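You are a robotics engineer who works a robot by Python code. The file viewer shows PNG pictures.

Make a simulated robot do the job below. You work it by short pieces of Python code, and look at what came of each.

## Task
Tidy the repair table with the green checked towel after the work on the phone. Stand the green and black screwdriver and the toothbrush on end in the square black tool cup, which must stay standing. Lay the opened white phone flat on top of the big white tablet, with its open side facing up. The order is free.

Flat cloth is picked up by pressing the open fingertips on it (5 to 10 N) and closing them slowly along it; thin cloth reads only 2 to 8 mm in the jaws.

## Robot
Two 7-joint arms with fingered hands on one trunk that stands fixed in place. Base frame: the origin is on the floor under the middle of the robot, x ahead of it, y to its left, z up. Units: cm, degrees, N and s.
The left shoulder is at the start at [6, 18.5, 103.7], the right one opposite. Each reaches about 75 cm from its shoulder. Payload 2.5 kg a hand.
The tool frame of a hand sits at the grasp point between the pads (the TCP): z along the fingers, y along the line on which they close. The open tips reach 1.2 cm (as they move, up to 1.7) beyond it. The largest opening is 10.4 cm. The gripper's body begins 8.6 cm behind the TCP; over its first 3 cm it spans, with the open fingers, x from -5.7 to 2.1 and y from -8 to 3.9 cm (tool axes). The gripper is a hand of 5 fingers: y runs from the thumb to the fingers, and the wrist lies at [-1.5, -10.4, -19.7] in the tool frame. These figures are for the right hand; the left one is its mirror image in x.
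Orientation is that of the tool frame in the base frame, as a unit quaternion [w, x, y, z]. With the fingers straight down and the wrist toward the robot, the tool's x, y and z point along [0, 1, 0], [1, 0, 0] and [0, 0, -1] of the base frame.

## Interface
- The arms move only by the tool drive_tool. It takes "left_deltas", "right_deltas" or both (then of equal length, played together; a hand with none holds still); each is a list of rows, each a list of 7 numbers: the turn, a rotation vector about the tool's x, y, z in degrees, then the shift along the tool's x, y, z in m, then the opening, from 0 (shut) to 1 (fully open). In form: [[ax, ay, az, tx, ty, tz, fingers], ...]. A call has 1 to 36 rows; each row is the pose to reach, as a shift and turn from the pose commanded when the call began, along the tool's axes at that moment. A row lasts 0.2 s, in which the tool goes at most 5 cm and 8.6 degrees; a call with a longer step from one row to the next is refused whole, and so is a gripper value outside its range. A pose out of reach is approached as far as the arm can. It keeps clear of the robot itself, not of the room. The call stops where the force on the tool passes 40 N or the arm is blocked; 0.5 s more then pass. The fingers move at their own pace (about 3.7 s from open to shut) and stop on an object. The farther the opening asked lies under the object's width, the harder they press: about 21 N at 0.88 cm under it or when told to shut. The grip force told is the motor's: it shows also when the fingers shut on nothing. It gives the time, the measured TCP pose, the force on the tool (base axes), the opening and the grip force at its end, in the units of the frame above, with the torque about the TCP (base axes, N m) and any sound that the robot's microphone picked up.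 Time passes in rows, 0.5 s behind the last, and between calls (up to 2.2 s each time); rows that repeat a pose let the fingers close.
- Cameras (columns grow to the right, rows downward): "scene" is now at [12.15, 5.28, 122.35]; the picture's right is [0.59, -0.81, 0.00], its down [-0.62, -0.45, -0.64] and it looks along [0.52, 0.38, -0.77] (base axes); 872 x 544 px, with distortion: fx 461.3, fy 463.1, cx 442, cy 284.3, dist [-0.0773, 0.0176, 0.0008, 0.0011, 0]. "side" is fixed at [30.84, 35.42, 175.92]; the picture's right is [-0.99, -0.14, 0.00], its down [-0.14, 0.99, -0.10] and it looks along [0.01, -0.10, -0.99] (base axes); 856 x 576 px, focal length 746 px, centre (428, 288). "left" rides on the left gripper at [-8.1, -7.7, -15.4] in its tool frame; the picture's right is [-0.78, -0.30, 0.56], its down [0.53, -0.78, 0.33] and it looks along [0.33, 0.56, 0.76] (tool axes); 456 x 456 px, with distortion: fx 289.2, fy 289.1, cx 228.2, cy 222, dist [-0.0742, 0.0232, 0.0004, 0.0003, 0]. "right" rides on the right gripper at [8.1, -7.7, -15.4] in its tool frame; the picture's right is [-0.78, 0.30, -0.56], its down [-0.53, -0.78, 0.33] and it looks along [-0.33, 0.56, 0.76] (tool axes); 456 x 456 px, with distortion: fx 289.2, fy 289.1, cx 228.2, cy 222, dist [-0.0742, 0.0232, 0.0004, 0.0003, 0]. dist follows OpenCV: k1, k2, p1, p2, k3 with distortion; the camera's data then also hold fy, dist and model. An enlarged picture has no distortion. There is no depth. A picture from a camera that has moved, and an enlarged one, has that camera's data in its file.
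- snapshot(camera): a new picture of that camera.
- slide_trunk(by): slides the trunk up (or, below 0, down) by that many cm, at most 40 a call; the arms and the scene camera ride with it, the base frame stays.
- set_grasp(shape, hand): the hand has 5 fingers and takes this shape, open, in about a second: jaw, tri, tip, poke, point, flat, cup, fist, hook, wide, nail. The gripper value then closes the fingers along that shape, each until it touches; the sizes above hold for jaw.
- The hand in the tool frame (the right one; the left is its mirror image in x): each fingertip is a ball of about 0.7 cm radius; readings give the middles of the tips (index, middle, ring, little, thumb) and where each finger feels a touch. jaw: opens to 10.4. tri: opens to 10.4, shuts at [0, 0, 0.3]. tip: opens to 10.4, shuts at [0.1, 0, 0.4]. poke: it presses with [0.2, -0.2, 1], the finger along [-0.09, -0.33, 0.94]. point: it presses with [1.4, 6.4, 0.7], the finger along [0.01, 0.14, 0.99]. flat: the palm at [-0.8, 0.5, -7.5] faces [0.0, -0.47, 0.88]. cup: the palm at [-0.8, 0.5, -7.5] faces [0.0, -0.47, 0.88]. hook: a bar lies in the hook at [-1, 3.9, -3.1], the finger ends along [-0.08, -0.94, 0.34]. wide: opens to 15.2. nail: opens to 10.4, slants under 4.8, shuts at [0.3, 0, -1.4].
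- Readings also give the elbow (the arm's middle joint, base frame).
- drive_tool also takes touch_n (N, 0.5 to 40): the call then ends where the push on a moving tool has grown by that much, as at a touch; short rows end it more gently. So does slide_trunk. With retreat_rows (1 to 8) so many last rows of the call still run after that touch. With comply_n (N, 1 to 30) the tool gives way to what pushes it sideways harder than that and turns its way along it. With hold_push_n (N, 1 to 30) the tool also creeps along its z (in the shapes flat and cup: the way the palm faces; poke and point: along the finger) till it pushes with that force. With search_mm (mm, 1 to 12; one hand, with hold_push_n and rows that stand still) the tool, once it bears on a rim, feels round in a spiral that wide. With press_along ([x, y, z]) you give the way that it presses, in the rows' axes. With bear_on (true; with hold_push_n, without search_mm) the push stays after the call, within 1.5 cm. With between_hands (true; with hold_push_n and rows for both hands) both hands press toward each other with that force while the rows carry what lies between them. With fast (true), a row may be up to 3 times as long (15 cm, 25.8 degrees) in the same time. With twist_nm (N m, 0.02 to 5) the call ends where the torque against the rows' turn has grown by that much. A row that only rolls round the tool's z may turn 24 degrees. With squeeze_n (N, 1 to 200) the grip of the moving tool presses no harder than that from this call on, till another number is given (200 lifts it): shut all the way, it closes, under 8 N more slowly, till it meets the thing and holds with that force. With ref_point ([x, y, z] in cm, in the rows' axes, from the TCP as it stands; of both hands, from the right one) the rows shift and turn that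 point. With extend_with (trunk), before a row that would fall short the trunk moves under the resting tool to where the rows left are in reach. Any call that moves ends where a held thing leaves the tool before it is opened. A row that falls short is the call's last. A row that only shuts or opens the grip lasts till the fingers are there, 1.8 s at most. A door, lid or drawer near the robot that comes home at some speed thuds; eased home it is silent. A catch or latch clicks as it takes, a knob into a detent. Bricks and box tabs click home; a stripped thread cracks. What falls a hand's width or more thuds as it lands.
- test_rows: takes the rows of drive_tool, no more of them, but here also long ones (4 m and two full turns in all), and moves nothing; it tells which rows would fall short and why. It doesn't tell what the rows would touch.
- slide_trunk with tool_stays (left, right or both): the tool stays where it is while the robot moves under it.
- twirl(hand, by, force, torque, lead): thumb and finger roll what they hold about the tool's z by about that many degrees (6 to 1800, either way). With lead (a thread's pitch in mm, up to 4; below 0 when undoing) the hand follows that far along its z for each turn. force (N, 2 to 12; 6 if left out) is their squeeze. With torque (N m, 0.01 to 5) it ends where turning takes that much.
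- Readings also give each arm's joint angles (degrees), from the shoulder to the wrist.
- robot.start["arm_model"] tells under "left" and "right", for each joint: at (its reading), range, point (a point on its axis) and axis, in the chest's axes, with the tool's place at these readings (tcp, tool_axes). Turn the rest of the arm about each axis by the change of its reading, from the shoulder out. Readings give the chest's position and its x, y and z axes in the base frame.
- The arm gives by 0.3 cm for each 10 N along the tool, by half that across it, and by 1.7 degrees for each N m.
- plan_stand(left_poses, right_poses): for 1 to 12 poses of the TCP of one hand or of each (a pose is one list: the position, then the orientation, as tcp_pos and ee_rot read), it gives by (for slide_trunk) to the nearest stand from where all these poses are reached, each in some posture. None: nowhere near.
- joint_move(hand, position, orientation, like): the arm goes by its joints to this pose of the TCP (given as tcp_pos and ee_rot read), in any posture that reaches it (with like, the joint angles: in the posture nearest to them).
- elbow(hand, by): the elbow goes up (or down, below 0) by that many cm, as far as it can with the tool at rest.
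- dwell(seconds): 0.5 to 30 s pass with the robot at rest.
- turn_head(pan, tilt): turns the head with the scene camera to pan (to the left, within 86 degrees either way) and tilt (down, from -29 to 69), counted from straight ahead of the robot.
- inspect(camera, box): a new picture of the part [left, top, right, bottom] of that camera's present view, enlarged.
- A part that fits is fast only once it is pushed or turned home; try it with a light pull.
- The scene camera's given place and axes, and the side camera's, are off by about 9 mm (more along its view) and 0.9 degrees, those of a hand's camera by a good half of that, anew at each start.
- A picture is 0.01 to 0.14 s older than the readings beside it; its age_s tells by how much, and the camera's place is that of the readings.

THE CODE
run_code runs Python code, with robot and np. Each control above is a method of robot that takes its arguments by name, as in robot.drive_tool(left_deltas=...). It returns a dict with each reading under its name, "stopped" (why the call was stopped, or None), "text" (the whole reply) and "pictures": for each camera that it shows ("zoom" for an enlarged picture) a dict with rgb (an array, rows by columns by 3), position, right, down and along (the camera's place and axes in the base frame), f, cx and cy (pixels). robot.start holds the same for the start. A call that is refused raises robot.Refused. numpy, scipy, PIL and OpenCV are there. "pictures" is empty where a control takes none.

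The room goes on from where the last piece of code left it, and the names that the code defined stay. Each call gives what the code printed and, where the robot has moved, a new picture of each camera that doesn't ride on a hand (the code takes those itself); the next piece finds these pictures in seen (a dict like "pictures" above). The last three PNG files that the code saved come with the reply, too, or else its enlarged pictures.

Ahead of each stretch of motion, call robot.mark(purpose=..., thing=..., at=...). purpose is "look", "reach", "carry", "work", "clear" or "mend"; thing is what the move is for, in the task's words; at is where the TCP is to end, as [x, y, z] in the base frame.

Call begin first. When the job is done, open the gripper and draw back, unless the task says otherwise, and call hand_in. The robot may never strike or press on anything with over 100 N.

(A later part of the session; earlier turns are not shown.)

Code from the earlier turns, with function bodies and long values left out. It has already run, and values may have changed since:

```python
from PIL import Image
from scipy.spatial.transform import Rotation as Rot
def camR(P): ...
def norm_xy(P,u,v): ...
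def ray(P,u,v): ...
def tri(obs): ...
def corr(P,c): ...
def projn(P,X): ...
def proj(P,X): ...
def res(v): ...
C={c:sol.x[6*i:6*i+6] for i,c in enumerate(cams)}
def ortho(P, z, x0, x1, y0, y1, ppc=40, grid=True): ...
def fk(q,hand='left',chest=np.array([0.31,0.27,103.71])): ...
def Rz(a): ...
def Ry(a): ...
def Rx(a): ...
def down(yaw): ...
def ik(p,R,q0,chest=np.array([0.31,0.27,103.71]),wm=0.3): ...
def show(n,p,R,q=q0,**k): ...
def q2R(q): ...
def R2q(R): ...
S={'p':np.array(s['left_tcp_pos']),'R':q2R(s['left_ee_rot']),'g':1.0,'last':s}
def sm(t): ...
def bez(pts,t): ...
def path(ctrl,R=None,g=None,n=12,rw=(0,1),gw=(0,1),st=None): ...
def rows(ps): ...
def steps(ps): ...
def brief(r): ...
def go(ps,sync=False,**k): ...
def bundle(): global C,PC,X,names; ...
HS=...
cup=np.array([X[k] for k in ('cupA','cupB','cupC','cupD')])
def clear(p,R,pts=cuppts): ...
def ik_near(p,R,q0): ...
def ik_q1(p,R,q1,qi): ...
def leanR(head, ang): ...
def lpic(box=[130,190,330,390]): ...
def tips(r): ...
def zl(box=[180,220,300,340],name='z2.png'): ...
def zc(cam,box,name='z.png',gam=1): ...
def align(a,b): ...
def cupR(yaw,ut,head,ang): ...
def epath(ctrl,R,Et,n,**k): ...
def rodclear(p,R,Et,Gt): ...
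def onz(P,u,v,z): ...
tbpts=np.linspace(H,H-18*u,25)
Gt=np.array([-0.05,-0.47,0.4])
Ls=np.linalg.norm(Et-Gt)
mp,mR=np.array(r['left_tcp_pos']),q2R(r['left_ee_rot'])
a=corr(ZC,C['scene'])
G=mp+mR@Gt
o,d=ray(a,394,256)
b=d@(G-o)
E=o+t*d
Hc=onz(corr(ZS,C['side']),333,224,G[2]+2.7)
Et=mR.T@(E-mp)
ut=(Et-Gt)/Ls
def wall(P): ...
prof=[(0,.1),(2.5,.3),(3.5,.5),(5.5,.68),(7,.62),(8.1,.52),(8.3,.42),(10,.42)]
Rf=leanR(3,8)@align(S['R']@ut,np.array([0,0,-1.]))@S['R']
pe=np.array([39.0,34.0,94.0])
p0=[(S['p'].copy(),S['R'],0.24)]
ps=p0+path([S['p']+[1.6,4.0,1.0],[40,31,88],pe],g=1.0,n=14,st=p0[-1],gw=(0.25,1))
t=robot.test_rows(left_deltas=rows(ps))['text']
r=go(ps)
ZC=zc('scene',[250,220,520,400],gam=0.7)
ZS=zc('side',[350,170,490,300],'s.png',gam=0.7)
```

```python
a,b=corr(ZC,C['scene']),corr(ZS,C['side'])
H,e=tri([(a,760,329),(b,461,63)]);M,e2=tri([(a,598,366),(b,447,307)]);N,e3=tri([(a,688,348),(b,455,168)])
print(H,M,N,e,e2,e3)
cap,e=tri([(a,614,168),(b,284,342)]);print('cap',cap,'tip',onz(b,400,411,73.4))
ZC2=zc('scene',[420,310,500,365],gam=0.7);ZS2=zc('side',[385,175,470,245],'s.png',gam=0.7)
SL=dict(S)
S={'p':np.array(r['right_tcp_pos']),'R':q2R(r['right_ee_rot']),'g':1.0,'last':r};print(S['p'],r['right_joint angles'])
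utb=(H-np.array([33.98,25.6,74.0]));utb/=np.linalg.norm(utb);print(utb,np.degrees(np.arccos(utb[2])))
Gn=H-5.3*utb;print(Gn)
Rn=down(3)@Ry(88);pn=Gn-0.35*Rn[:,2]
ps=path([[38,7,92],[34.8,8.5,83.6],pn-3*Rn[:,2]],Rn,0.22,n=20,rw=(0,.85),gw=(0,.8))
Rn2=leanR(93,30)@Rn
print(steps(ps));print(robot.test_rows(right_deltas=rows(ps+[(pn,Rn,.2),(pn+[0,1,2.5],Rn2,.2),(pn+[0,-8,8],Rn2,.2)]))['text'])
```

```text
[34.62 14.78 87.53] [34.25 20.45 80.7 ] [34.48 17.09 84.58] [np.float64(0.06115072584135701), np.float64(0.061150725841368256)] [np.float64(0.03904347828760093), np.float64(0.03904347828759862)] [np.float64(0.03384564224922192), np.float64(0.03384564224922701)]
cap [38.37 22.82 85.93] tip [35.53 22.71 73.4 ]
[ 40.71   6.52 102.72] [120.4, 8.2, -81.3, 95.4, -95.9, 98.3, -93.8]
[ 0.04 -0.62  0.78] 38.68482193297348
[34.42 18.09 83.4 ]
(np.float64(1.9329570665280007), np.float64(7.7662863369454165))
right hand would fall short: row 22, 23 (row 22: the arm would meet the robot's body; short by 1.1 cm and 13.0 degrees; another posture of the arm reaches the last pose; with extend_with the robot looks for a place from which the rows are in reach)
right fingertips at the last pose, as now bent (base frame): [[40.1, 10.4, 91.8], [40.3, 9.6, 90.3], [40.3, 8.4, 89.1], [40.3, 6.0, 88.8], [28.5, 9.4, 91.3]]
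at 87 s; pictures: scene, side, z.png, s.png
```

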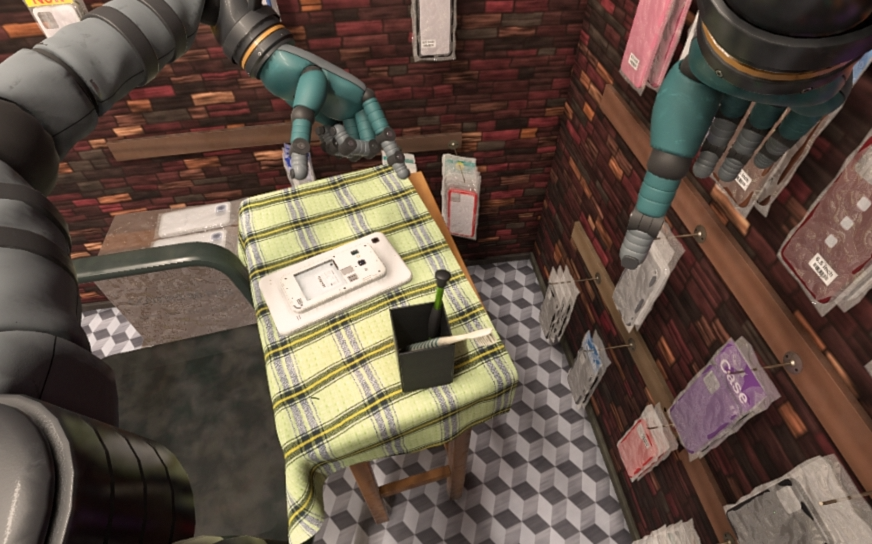

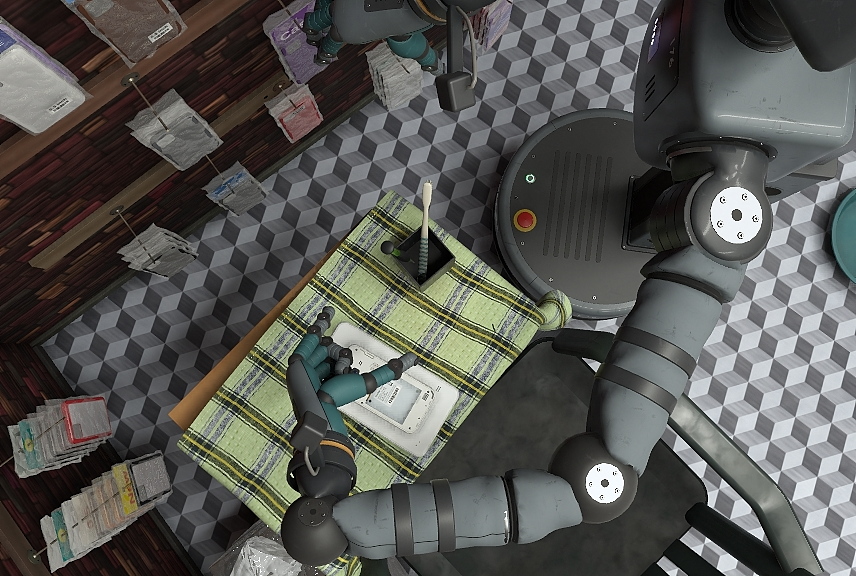

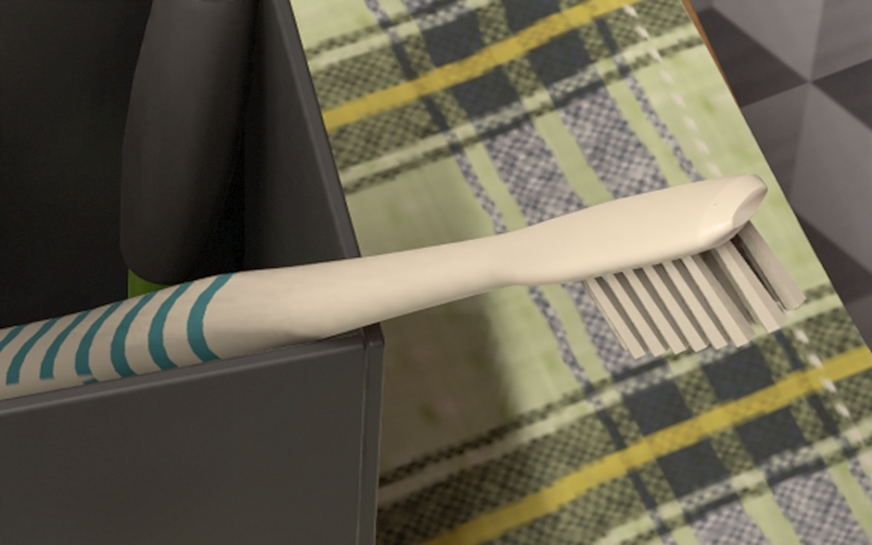

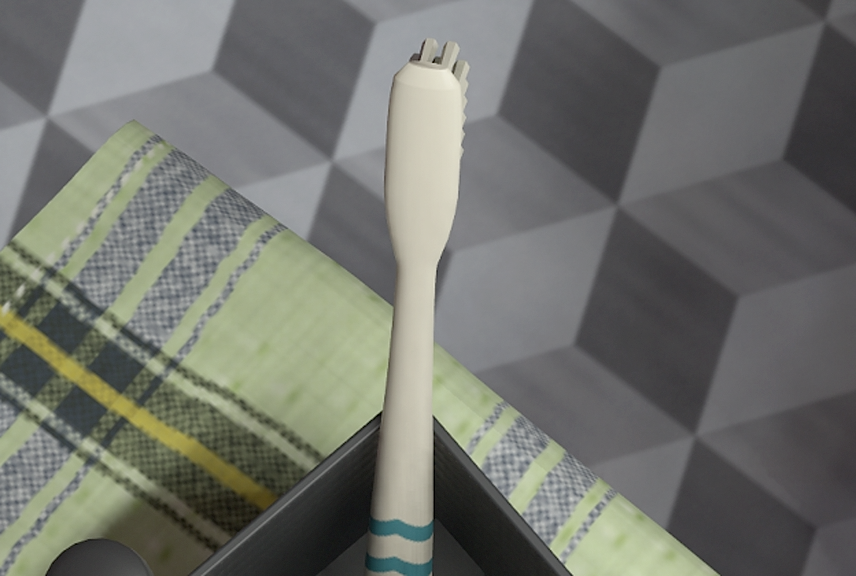

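```python
for phi in (10,20,30,40):
  for beta in (88,98):
    Rn=Rot.from_rotvec(np.radians(phi)*utb).as_matrix()@down(3)@Ry(beta);pn=Gn-0.35*Rn[:,2]
    ps=path([[40,8,92],pn-9*Rn[:,2]+[0,0,0.3],pn-3*Rn[:,2]],Rn,0.22,n=22,rw=(0,.88),gw=(0,.8))
    Rn2=leanR(93,30)@Rn
    print(phi,beta,'z',Rn[:,2],'y',Rn[:,1],np.round(steps(ps),1),robot.test_rows(right_deltas=rows(ps+[(pn,Rn,.2),(pn+[0,.5,1.5],leanR(93,15)@Rn,.2),(pn+[0,1,2.8],Rn2,.2),(pn+[5,-7,5],Rn2,.2)]))['text'].split('\n')[0])
```

```text
10 88 z [-0.18  0.98 -0.04] y [0.98 0.19 0.11] [1.7 6.9] every row is in reach
10 98 z [-0.2   0.97  0.13] y [0.98 0.19 0.11] [1.8 7.7] every row is in reach
20 88 z [-0.31  0.95 -0.06] y [0.92 0.32 0.21] [1.7 7. ] every row is in reach
20 98 z [-0.34  0.93  0.11] y [0.92 0.32 0.21] [1.8 7.8] every row is in reach
30 88 z [-0.43  0.9  -0.1 ] y [0.84 0.43 0.31] [1.6 7.2] every row is in reach
30 98 z [-0.48  0.88  0.07] y [0.84 0.43 0.31] [1.8 7.9] every row is in reach
40 88 z [-0.53  0.83 -0.14] y [0.74 0.54 0.4 ] [1.6 7.5] right hand would fall short: row 15, 16, 17, 18, 19, 20, 21, 22, 23, 24 (row 15: joint 7 at its end (1 is at the shoulder); short by 0.5 cm and 3.0 degrees; another posture of the arm reaches the last pose; with extend_with the robot looks for a place from which the rows are in reach)
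40 98 z [-0.6   0.8   0.02] y [0.74 0.54 0.4 ] [1.7 8.2] right hand would fall short: row 14, 15, 16, 17, 18, 19, 20, 21, 22, 23, 24 (row 14: joint 7 at its end (1 is at the shoulder); short by 0.4 cm and 2.0 degrees; another posture of the arm reaches the last pose; with extend_with the robot looks for a place from which the rows are in reach)
at 89 s; pictures: scene, side
```

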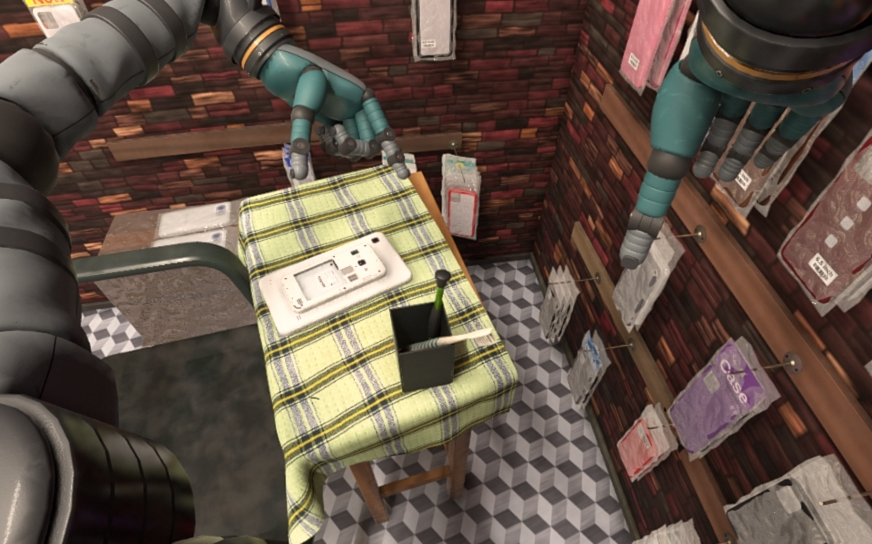

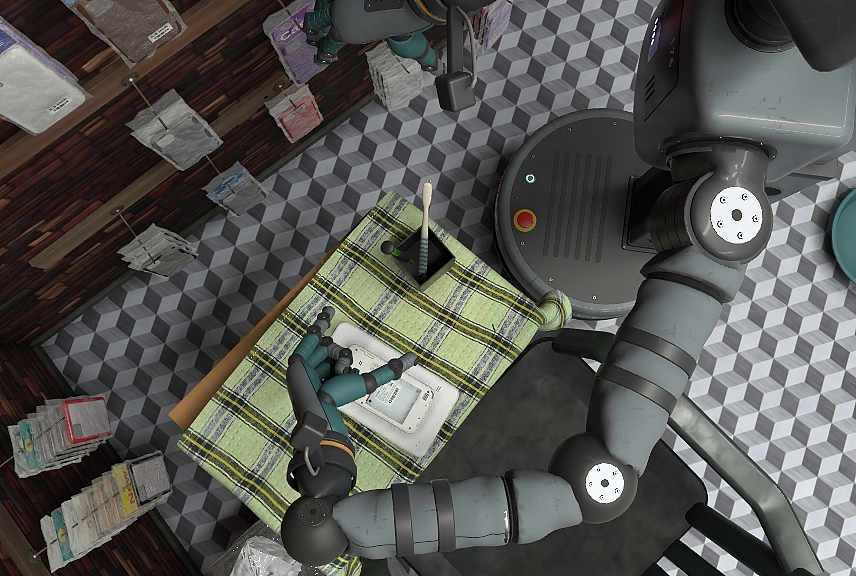

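```python
HSL=HS.copy();HS=HSL*[-1,1,1,1];HS[14]=[0,1.8,.4,.8];HS[10]=[0,-1.9,.4,.8];HS[15]=[0,2.4,-.9,1];HS[16]=[.4,3.4,-3.2,1.1]
HS=np.vstack([HS,[-.85,-.4,-4.6,.75],[-1,0,-3.3,.95]])
bd=np.array([0,-0.78,-0.62]);tball=np.vstack([tbpts,np.linspace(H+1.2*bd,H-2.6*utb+1.2*bd,5)])
Gn=H-5.4*utb
Rn=Rot.from_rotvec(np.radians(14)*utb).as_matrix()@down(3)@Ry(87);pn=Gn-0.3*Rn[:,2]
ps=path([[40,8,91],pn-9*Rn[:,2]+[0,0,0],pn-1.8*Rn[:,2]],Rn,0.2,n=22,rw=(0,.88),gw=(0,.75))
print(steps(ps),[(clear(p,R_)[0],clear(p,R_,tball)[0]) for p,R_,g in ps[10:]+[(pn,Rn,0)]])
t=robot.test_rows(right_deltas=rows(ps))['text'];assert t.startswith('every'),t
def briefR(r): print('\n'.join(l for l in r['text'].split('\n') if not l.startswith(('left','chest axes','head pan'))))
def goR(ps,**k):
    r=robot.drive_tool(right_deltas=rows(ps),**k);S['last']=r
    S['p'],S['R'],S['g']=ps[-1]
    mp,mR=np.array(r['right_tcp_pos']),q2R(r['right_ee_rot'])
    briefR(r);print('stopped',r['stopped'],'| off',mp-S['p'],np.degrees(Rot.from_matrix(S['R'].T@mR).as_rotvec()))
    if r['stopped']: S['p'],S['R']=mp,mR
    print((np.array(r['right_fingertips'])@mR.T+mp)[[0,4]])
    return r
assert min(clear(p,R_,tball)[0] for p,R_,g in ps)>0.6
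robot.mark(purpose='mend',thing='toothbrush',at=[float(x) for x in pn.round(1)])
r=robot.set_grasp(shape='tip',hand='right')
r=goR(ps)
def zr(box=[130,190,300,360],name='z2.png'):
    zz=robot.inspect(camera='right',box=box)['pictures']['zoom'];Image.fromarray((255*(zz['rgb']/255)**0.7).astype('u1')).resize((912,912),Image.LANCZOS).save(name);return zz
ZR=zr();ZC=zc('scene',[390,280,540,400],gam=0.7);ZS=zc('side',[360,160,490,280],'s.png',gam=0.7)
print(Gn,proj(ZR,Gn)*2)
```

```text
(np.float64(1.7300705850465645), np.float64(6.855569628223221)) [(10.8, 4.4), (9.6, 3.4), (8.4, 2.7), (7.3, 2.3), (6.3, 2.1), (5.4, 1.8), (4.5, 1.5), (3.7, 1.2), (3.1, 1.2), (2.7, 1.3), (2.4, 1.4), (2.3, 1.5), (1.3, 1.0)]
time: 97.2
right_tcp_pos: [34.75, 15.83, 83.57]
right_ee_rot: [-0.505, 0.406, 0.605, 0.463]
right_wrist_force: [0.8, 0.1, -0.3]
right_ft_torque: [0.0, -0.02, 0.02]
right_gripper_width: 2.14
right_grip_force: 0.2
right_shape: tip
right_fingertips: [[0.11, 1.71, 0.44], [-0.88, -0.38, -4.59], [-2.55, -0.68, -5.47], [-3.56, -0.72, -6.16], [-0.02, -1.78, 0.28]]
right_joint angles: [28.2, 26.8, -67.5, 107.1, -159.4, 0.6, -83.7]
right_elbow: [18.45, -29.03, 81.96]
right joints allow a turn about the tool's z of: [360.0, -130.0]
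trunk travel left (down, up): [-59.2, 25.8]
chest position: [0.29, 0.14, 103.71]
stopped None | off [-0.16 -0.28  0.11] [0.15 0.24 0.06]
[[36.27 16.67 83.91]
 [32.98 15.67 83.27]]
[34.42 18.15 83.32] [449.32 476.18]
at 98 s; pictures: scene, side, z2.png, z.png, s.png
```

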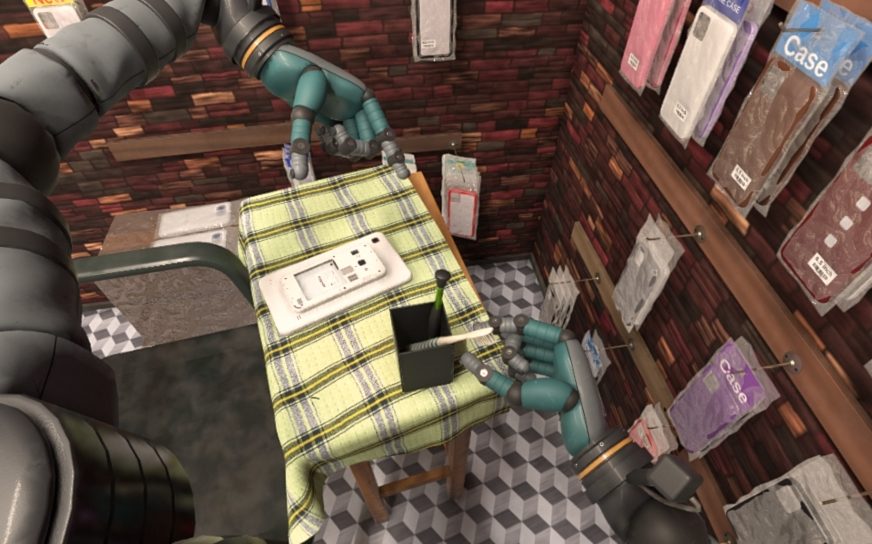

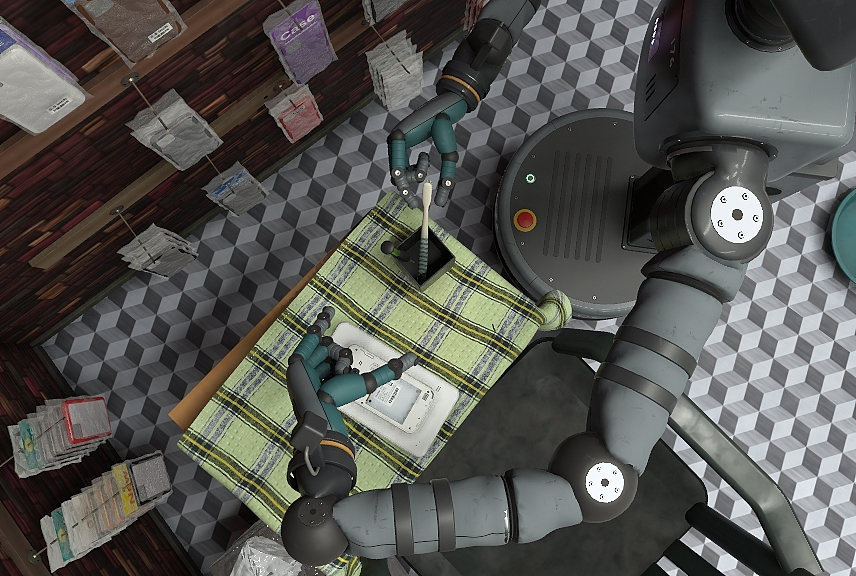

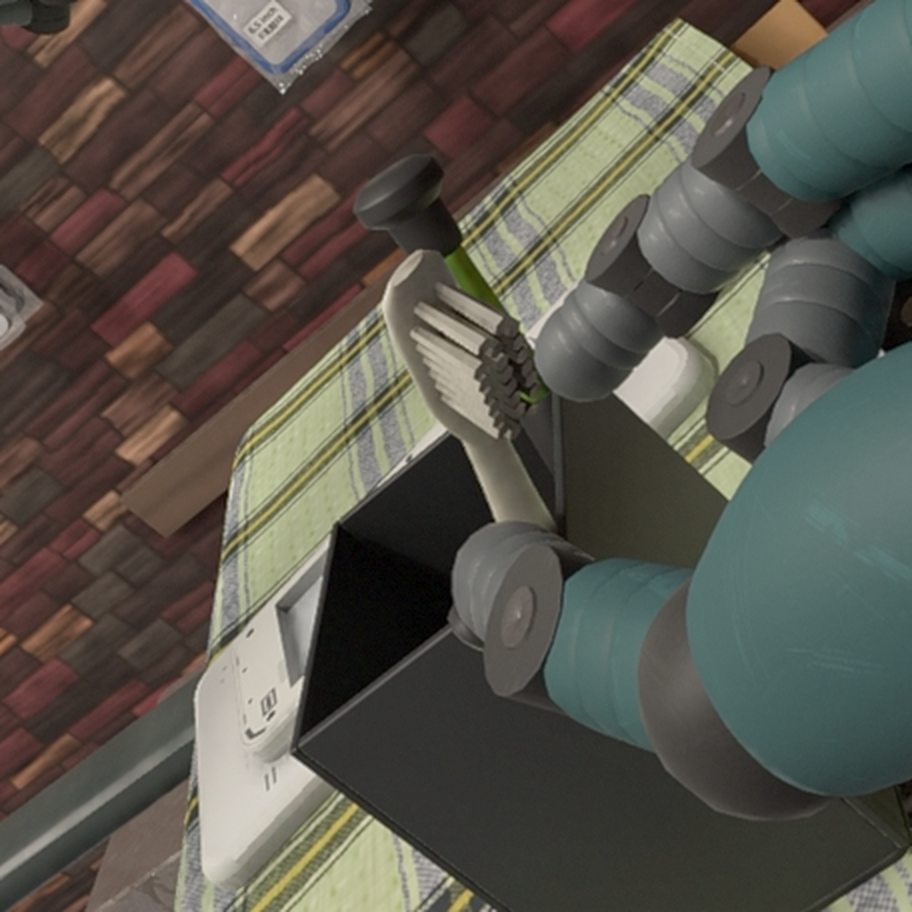

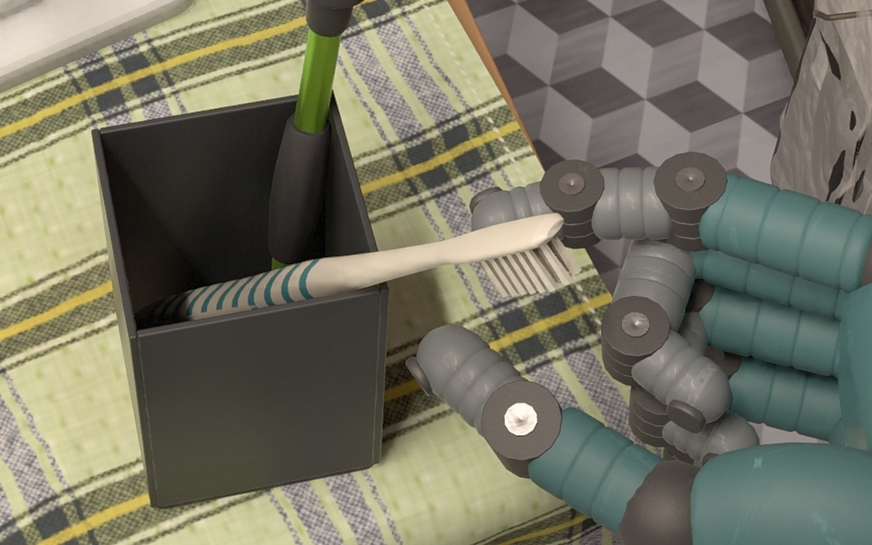

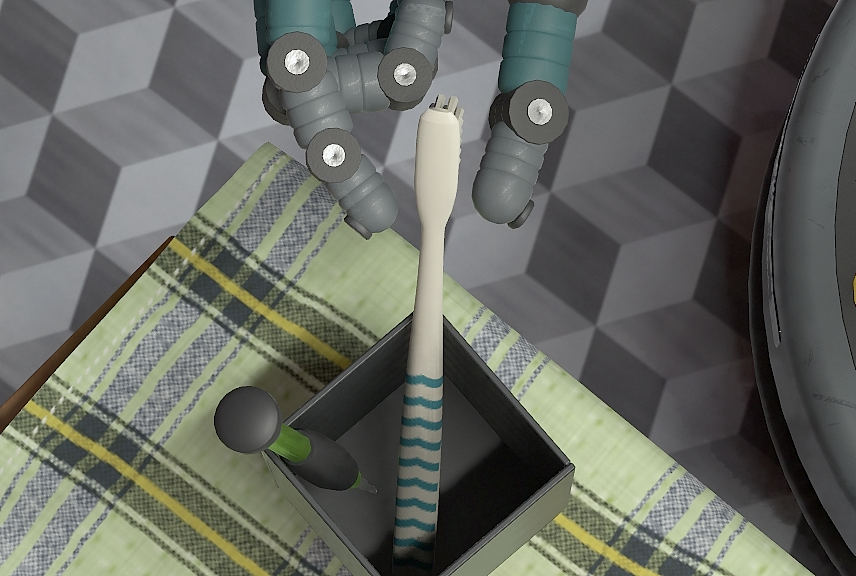

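```python
a,b=corr(ZC,C['scene']),corr(ZS,C['side'])
Tt,e=tri([(a,447,357),(b,499,197)]);Ti,e2=tri([(a,499,217),(b,372,210)]);print(Ti,Tt,e,e2,proj(a,Gn),proj(b,Gn))
mp,mR=np.array(r['right_tcp_pos']),q2R(r['right_ee_rot'])
mid=(Ti+Tt)/2;mid2=mp+mR@[0,-0.03,0.36];print(mid,mid2)
dlt=Gn-(mid+mid2)/2+0.08*mR[:,2];print(dlt)
assert np.linalg.norm(mid-mid2)<0.35
ps=path([S['p']+dlt],g=0.14,n=6,gw=(0.3,0.31))
r=goR(ps)
ZR=zr();ZC=zc('scene',[390,280,540,400],gam=0.7);ZS=zc('side',[360,160,490,280],'s.png',gam=0.7)
```

```text
[36.11 16.75 84.24] [32.88 15.86 83.61] [np.float64(0.047167772922628894), np.float64(0.04716777292263755)] [np.float64(0.009698178907717054), np.float64(0.009698178907718848)] [401.37 260.39] [429.87 278.33]
[34.49 16.31 83.92] [34.64 16.17 83.54]
[-0.17  1.99 -0.42]
Traceback (most recent call last):
  File "code51", line 7, in <module>
    assert np.linalg.norm(mid-mid2)<0.35
           ^^^^^^^^^^^^^^^^^^^^^^^^^^^^^
AssertionError
at 98 s; pictures: none, as the robot has not moved
```

```python
ps=path([S['p']+[-0.1,1.85,-0.42]],g=0.14,n=6,gw=(0.3,0.31))
r=goR(ps)
ZR=zr();ZC=zc('scene',[410,300,510,375],gam=0.7);ZS=zc('side',[385,175,470,245],'s.png',gam=0.7)
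```

```text
time: 101.6
right_tcp_pos: [34.65, 17.62, 83.1]
right_ee_rot: [-0.504, 0.406, 0.605, 0.464]
right_wrist_force: [-0.9, 1.3, -0.1]
right_ft_torque: [-0.01, 0.01, 0.04]
right_gripper_width: 1.37
right_grip_force: 0.0
right_shape: tip
right_fingertips: [[0.08, 1.48, 0.44], [-0.88, -0.38, -4.59], [-2.55, -0.68, -5.47], [-3.56, -0.72, -6.16], [0.02, -1.48, 0.35]]
right_joint angles: [27.3, 22.9, -67.4, 104.6, -160.4, 1.4, -85.0]
right_elbow: [18.17, -27.3, 81.23]
right joints allow a turn about the tool's z of: [220.0, -130.0]
trunk travel left (down, up): [-59.2, 25.8]
chest position: [0.29, 0.15, 103.71]
stopped None | off [-0.16 -0.34  0.06] [ 0.03  0.22 -0.05]
[[35.95 18.4  83.38]
 [33.15 17.61 82.87]]
at 102 s; pictures: scene, side, z2.png, z.png, s.png
```

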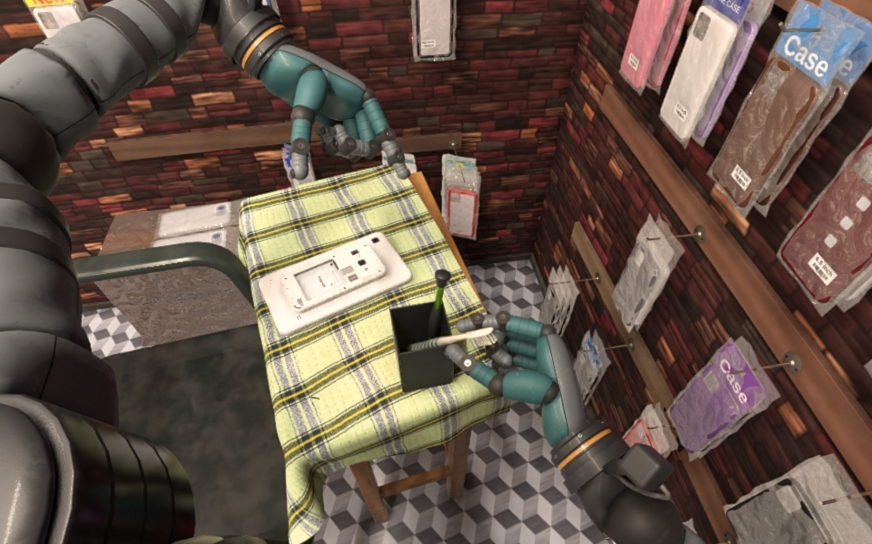

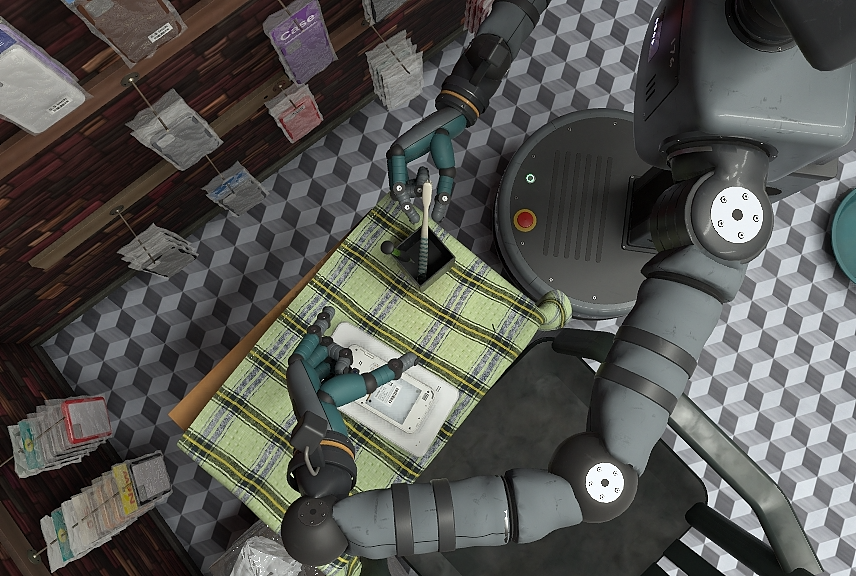

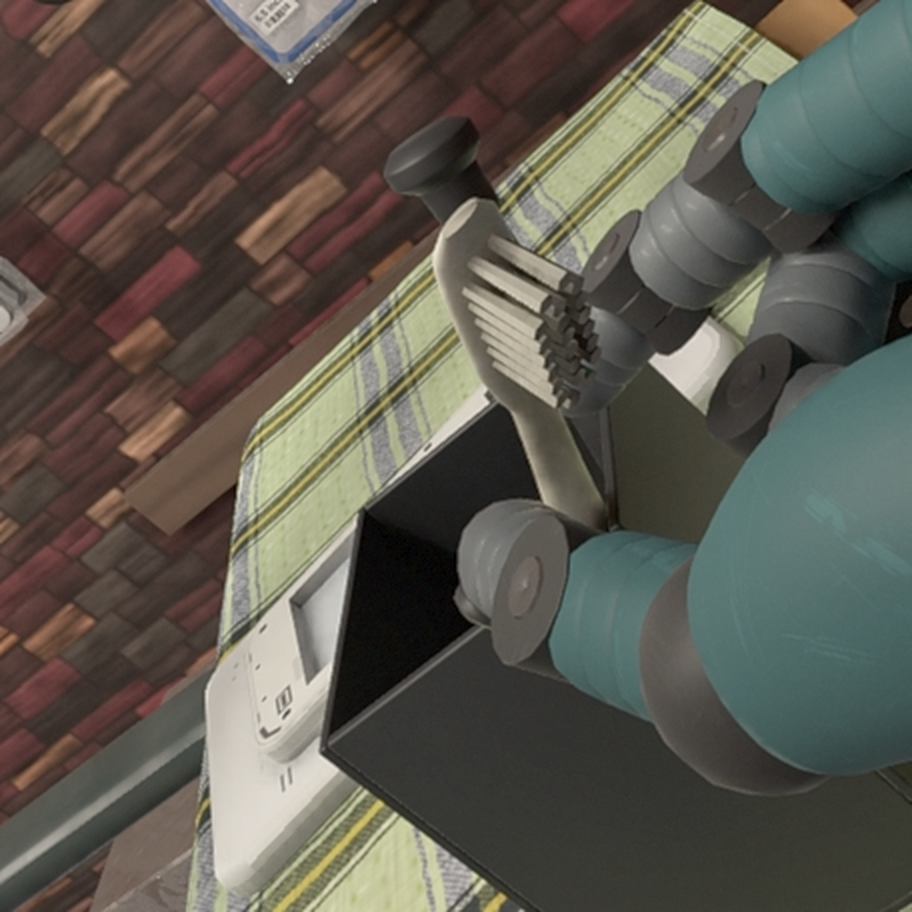

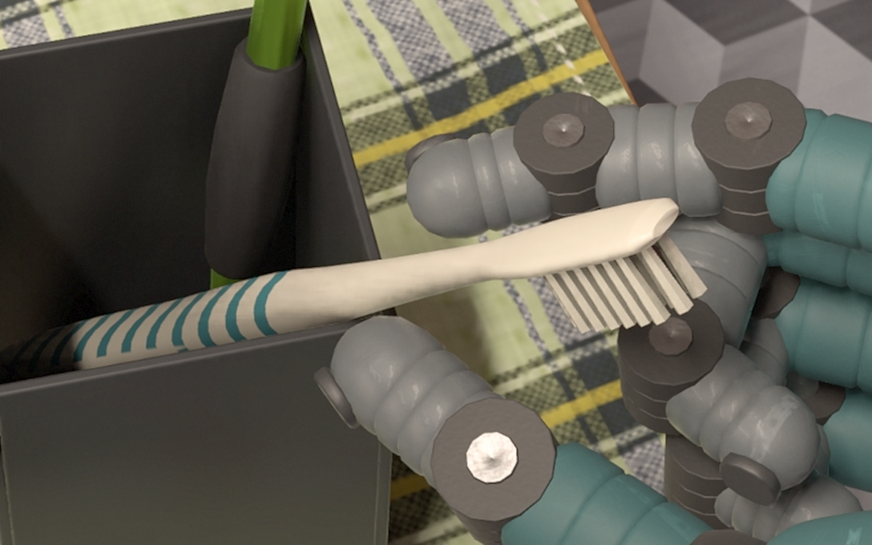

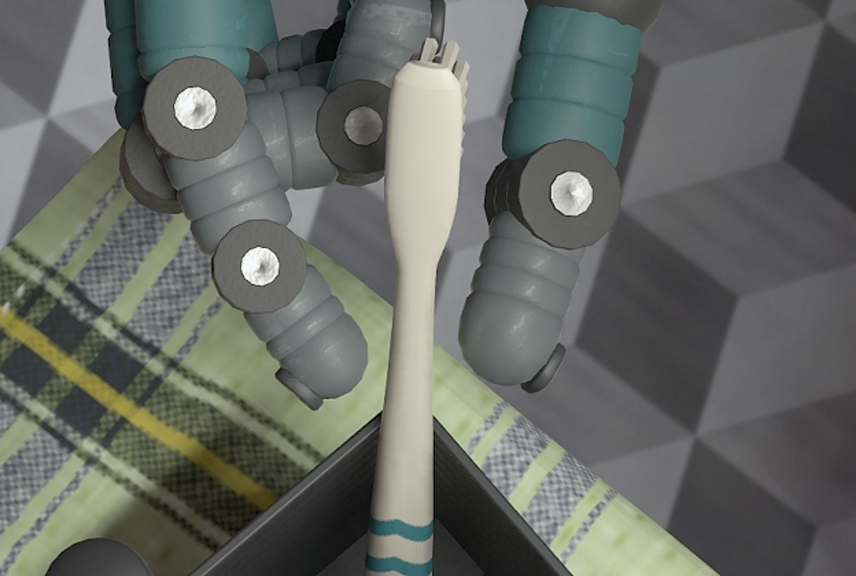

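```python
r=goR([(S['p'].copy(),S['R'],0.0)]*7,squeeze_n=6)
ft=np.array(r['right_fingertips']);print(ft[0]-ft[4])
E0=H-18*utb;Et=S['R'].T@(E0-S['p'])
th0=np.degrees(np.arccos(utb[2]));hd=np.degrees(np.arctan2(utb[1],utb[0]));Q0=E0+utb*(81.8-E0[2])/utb[2]
ps=[];n=16
for i in range(1,n+1):
    t=i/n;k=sm((t-0.05)/0.8);L=leanR(hd+180,(th0-9)*k);u=L@utb
    Q=Q0+np.array([-0.04,0.45,0])*sm(t/0.35)
    ze=E0[2]+0.55*sm(t/0.25)-(0.55+E0[2]-73.35)*sm((t-0.7)/0.3)
    E=Q-u*(81.8-ze)/u[2];R_=L@S['R'];ps.append((E-R_@Et,R_,0.0));print(E,Q,ps[-1][0])
t=robot.test_rows(right_deltas=rows(ps))['text'];print(t)
ZC=zc('scene',[410,300,510,375],gam=0.7);ZS=zc('side',[385,175,470,245],'s.png',gam=0.7)
```

```text
time: 106.3
right_tcp_pos: [34.67, 17.61, 83.07]
right_ee_rot: [-0.504, 0.406, 0.606, 0.462]
right_wrist_force: [0.1, -0.2, 0.5]
right_mean force: [-0.15, -0.01, 0.24]
right_ft_torque: [0.02, -0.01, 0.02]
right_gripper_width: 0.4
right_grip_force: 5.8
right_shape: tip
right_fingertips: [[0.07, 0.83, 0.43], [-0.93, -0.35, -5.81], [-2.45, -0.64, -6.54], [-3.66, -0.57, -6.98], [0.02, -0.86, 0.27]]
right_touch: [[-0.03, 0.34, 0.45], -, -, -, [0.1, -0.38, 0.4]]
right_joint angles: [27.3, 22.9, -67.5, 104.5, -160.4, 1.3, -85.0]
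right_elbow: [18.17, -27.3, 81.23]
right joints allow a turn about the tool's z of: [360.0, -130.0]
trunk travel left (down, up): [-59.2, 25.8]
chest position: [0.29, 0.15, 103.71]
stopped None | off [-0.14 -0.35  0.03] [0.22 0.07 0.02]
[[35.35 18.23 83.24]
 [33.78 17.66 82.94]]
[0.05 1.69 0.16]
[33.96 25.98 73.57] [34.34 19.4  81.8 ] [34.81 17.93 83.12]
[33.97 25.76 73.76] [34.34 19.5  81.8 ] [34.81 17.83 83.41]
[33.99 25.38 73.95] [34.32 19.61 81.8 ] [34.81 17.73 83.82]
[34.01 24.96 74.03] [34.31 19.73 81.8 ] [34.81 17.71 84.21]
[34.03 24.5  74.03] [34.31 19.8  81.8 ] [34.8  17.76 84.56]
[34.06 23.93 74.03] [34.31 19.82 81.8 ] [34.8  17.8  84.92]
[34.1  23.35 74.03] [34.31 19.82 81.8 ] [34.8  17.88 85.27]
[34.13 22.8  74.03] [34.31 19.82 81.8 ] [34.79 18.02 85.58]
[34.16 22.3  74.03] [34.31 19.82 81.8 ] [34.78 18.19 85.84]
[34.19 21.85 74.03] [34.31 19.82 81.8 ] [34.77 18.37 86.05]
[34.21 21.49 74.03] [34.31 19.82 81.8 ] [34.76 18.54 86.19]
[34.22 21.23 73.98] [34.31 19.82 81.8 ] [34.75 18.69 86.23]
[34.23 21.1  73.82] [34.31 19.82 81.8 ] [34.74 18.8  86.11]
[34.23 21.11 73.61] [34.31 19.82 81.8 ] [34.74 18.84 85.91]
[34.23 21.14 73.43] [34.31 19.82 81.8 ] [34.74 18.87 85.73]
[34.23 21.15 73.35] [34.31 19.82 81.8 ] [34.74 18.88 85.65]
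every row is in reach
right fingertips at the last pose, as now bent (base frame): [[35.4, 19.3, 85.6], [35.9, 13.5, 88.1], [36.0, 12.0, 87.1], [36.3, 11.0, 86.4], [33.7, 18.7, 85.5]]
at 107 s; pictures: scene, side, z.png, s.png
```

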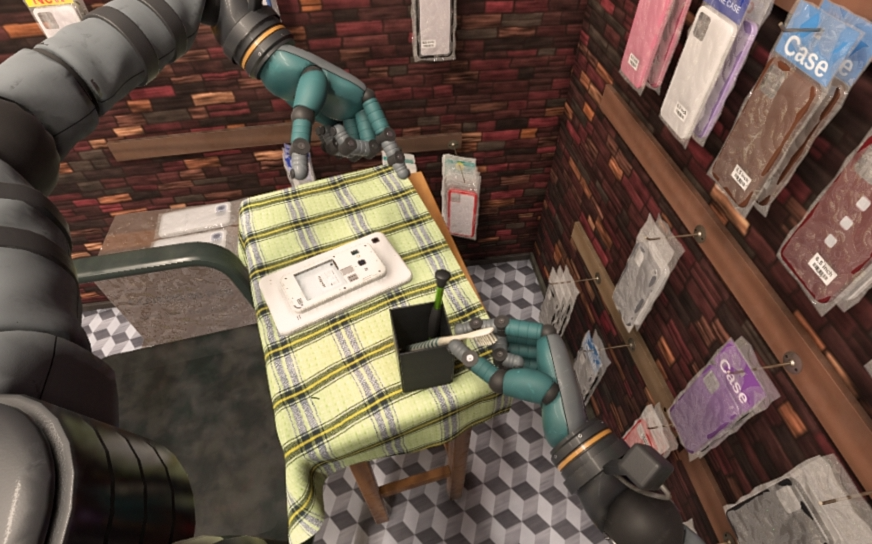

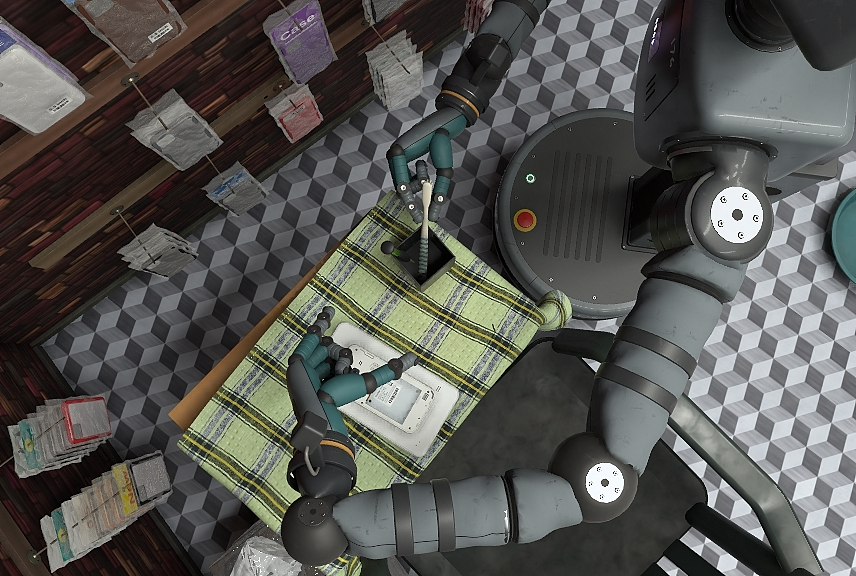

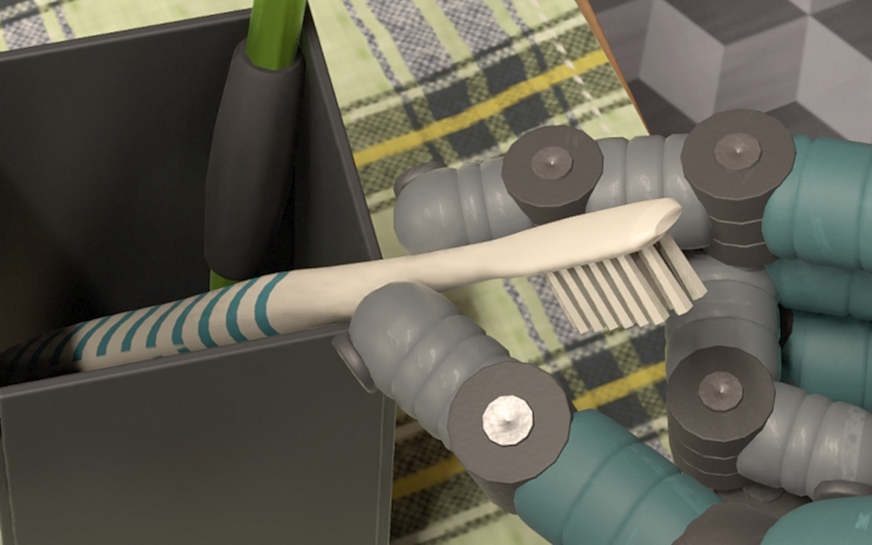

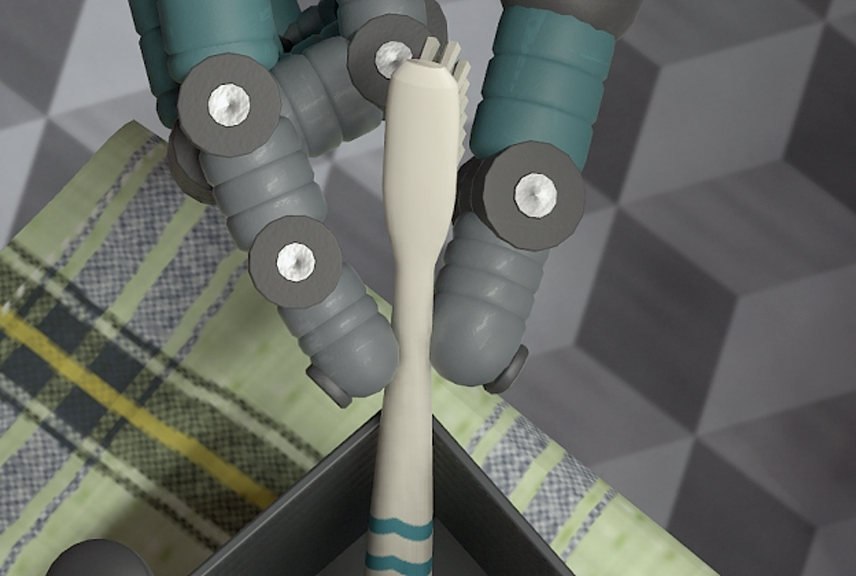

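```python
robot.mark(purpose='mend',thing='toothbrush',at=[34.6,18.6,85.7])
r=goR(ps[:13],touch_n=3)
ZC=zc('scene',[390,250,530,390],gam=0.7);ZS=zc('side',[375,185,475,295],'s.png',gam=0.6)
```

```text
time: 109.7
right_tcp_pos: [34.7, 18.65, 86.13]
right_ee_rot: [-0.375, 0.516, 0.71, 0.3]
right_wrist_force: [-0.1, 0.2, -0.3]
right_ft_torque: [0.02, 0.03, 0.01]
right_gripper_width: 0.35
right_grip_force: 5.5
right_shape: tip
right_fingertips: [[0.07, 0.83, 0.43], [-0.86, -0.14, -5.93], [-2.58, -0.43, -6.6], [-3.71, -0.5, -7.12], [0.05, -1.05, 0.3]]
right_touch: [[0.1, 0.4, 0.32], -, -, -, [0.08, -0.38, 0.38]]
right_joint angles: [42.4, 16.3, -63.5, 119.6, -149.9, 53.7, -92.5]
right_elbow: [24.51, -24.13, 84.86]
right joints allow a turn about the tool's z of: [240.0, -160.0]
trunk travel left (down, up): [-59.2, 25.8]
chest position: [0.31, 0.17, 103.69]
stopped None | off [-0.04 -0.15  0.02] [-0.01  0.09  0.2 ]
[[35.39 19.27 85.99]
 [33.62 18.62 85.97]]
at 110 s; pictures: scene, side, z.png, s.png
```

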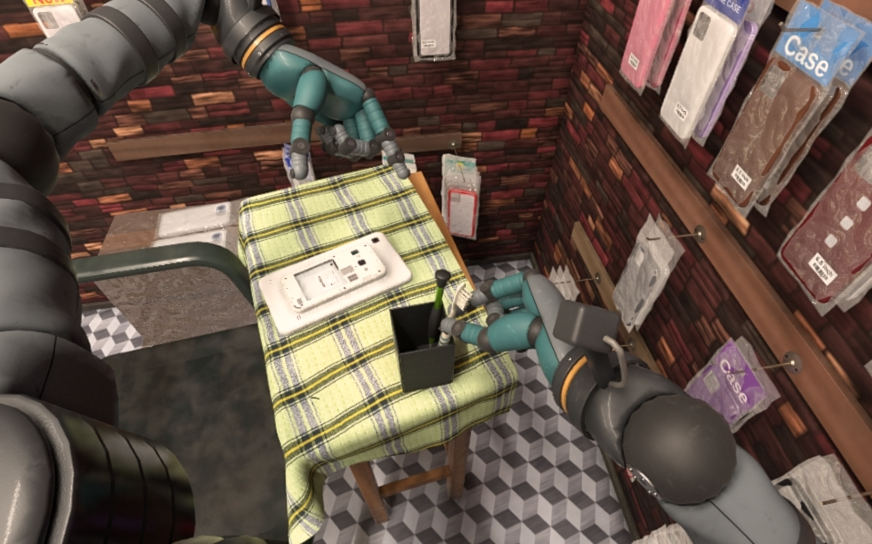

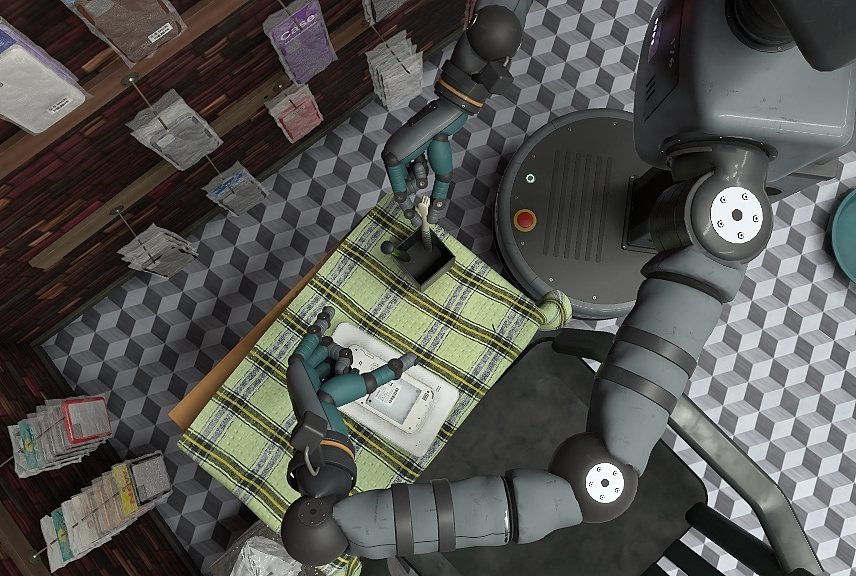

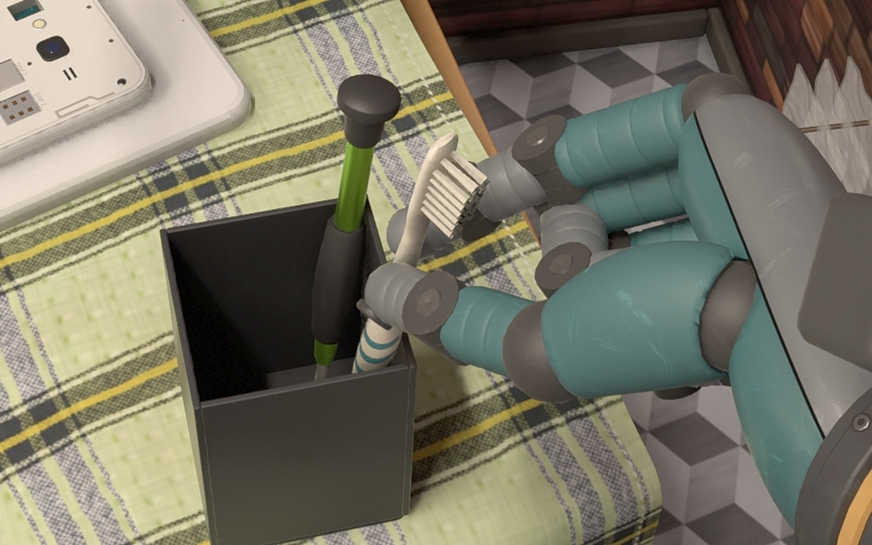

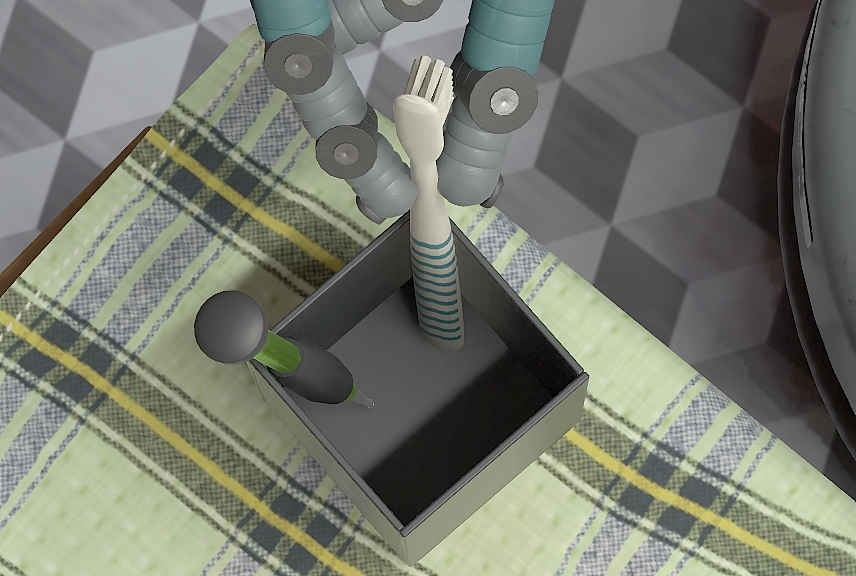

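```python
a,b=corr(ZC,C['scene']),corr(ZS,C['side'])
H2,e=tri([(a,443,142),(b,417,104)]);F=onz(b,447,333,74.0);u=(H2-F)/np.linalg.norm(H2-F);lean=np.degrees(np.arccos(u[2]))
print(H2,F,lean,F+u*(81.8-F[2])/u[2]);assert 6<lean<14
p=S['p'].copy()
r=goR([(p+[0,-0.05,-dz],S['R'],0.0) for dz in (0.15,0.3,0.4,0.48,0.54)],touch_n=1.5)
pe=np.array([39.5,6.5,92.0])
robot.mark(purpose='clear',thing='toothbrush',at=pe.tolist())
p0=[(S['p'].copy(),S['R'],0.22)]
ps=p0+path([S['p']+[1.4,-5,1.2],pe],g=1.0,n=13,st=p0[-1],gw=(0.2,1))
t=robot.test_rows(right_deltas=rows(ps))['text'];print(t);assert t.startswith('every')
r=goR(ps)
ZC=zc('scene',[250,220,520,400],gam=0.7);ZS=zc('side',[375,185,475,295],'s.png',gam=0.6)
```

```text
[34.61 18.15 91.17] [33.74 20.57 74.  ] 8.51343774578349 [34.14 19.47 81.8 ]
time: 113.3
right_tcp_pos: [34.7, 18.55, 85.93]
right_ee_rot: [-0.375, 0.516, 0.71, 0.3]
right_wrist_force: [0.1, -0.7, -0.4]
right_ft_torque: [0.01, -0.02, -0.02]
right_gripper_width: 0.41
right_grip_force: 6.0
right_shape: tip
right_fingertips: [[0.19, 0.86, 0.37], [-0.86, -0.14, -5.93], [-2.58, -0.43, -6.6], [-3.71, -0.5, -7.12], [0.12, -0.97, 0.28]]
right_touch: [[0.07, 0.38, 0.44], -, -, -, [0.02, -0.43, 0.41]]
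right_joint angles: [42.2, 16.4, -63.6, 119.3, -150.0, 53.2, -92.7]
right_elbow: [24.5, -24.42, 84.7]
right joints allow a turn about the tool's z of: [240.0, -160.0]
trunk travel left (down, up): [-59.2, 25.8]
chest position: [0.31, 0.16, 103.69]
stopped in row 4 (right hand): the force on the tool changed by as much as was asked; the commanded pose now lies on the row's line, as far along as the tool got
stopped stopped in row 4 (right hand): the force on the tool changed by as much as was asked; the commanded pose now lies on the row's line, as far along as the tool got | off [-0.04 -0.2   0.36] [-0.01  0.09  0.2 ]
[[35.4  19.19 85.92]
 [33.69 18.56 85.84]]
every row is in reach
right fingertips at the last pose, as now bent (base frame): [[40.2, 7.2, 91.9], [40.7, 1.2, 94.3], [41.0, -0.2, 93.4], [41.3, -1.3, 92.6], [38.4, 6.5, 91.8]]
time: 117.7
right_tcp_pos: [39.52, 6.51, 91.95]
right_ee_rot: [-0.374, 0.515, 0.71, 0.3]
right_wrist_force: [0.6, -0.1, 0.2]
right_ft_torque: [-0.02, -0.01, 0.0]
right_gripper_width: 9.55
right_grip_force: 0.1
right_shape: tip
right_fingertips: [[0.01, 5.63, 0.27], [-0.83, -0.31, -4.63], [-2.51, -0.6, -5.64], [-3.65, -0.76, -6.19], [-0.01, -5.7, 0.22]]
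right_joint angles: [52.6, 41.2, -52.8, 123.6, -115.2, 46.9, -106.3]
right_elbow: [23.61, -35.12, 91.69]
right joints allow a turn about the tool's z of: [360.0, -20.0]
trunk travel left (down, up): [-59.2, 25.8]
chest position: [0.32, 0.2, 103.65]
stopped None | off [ 0.02  0.01 -0.05] [-0.02 -0.05 -0.12]
[[44.84  8.36 92.04]
 [34.02  5.04 91.59]]
at 118 s; pictures: scene, side, z.png, s.png
```

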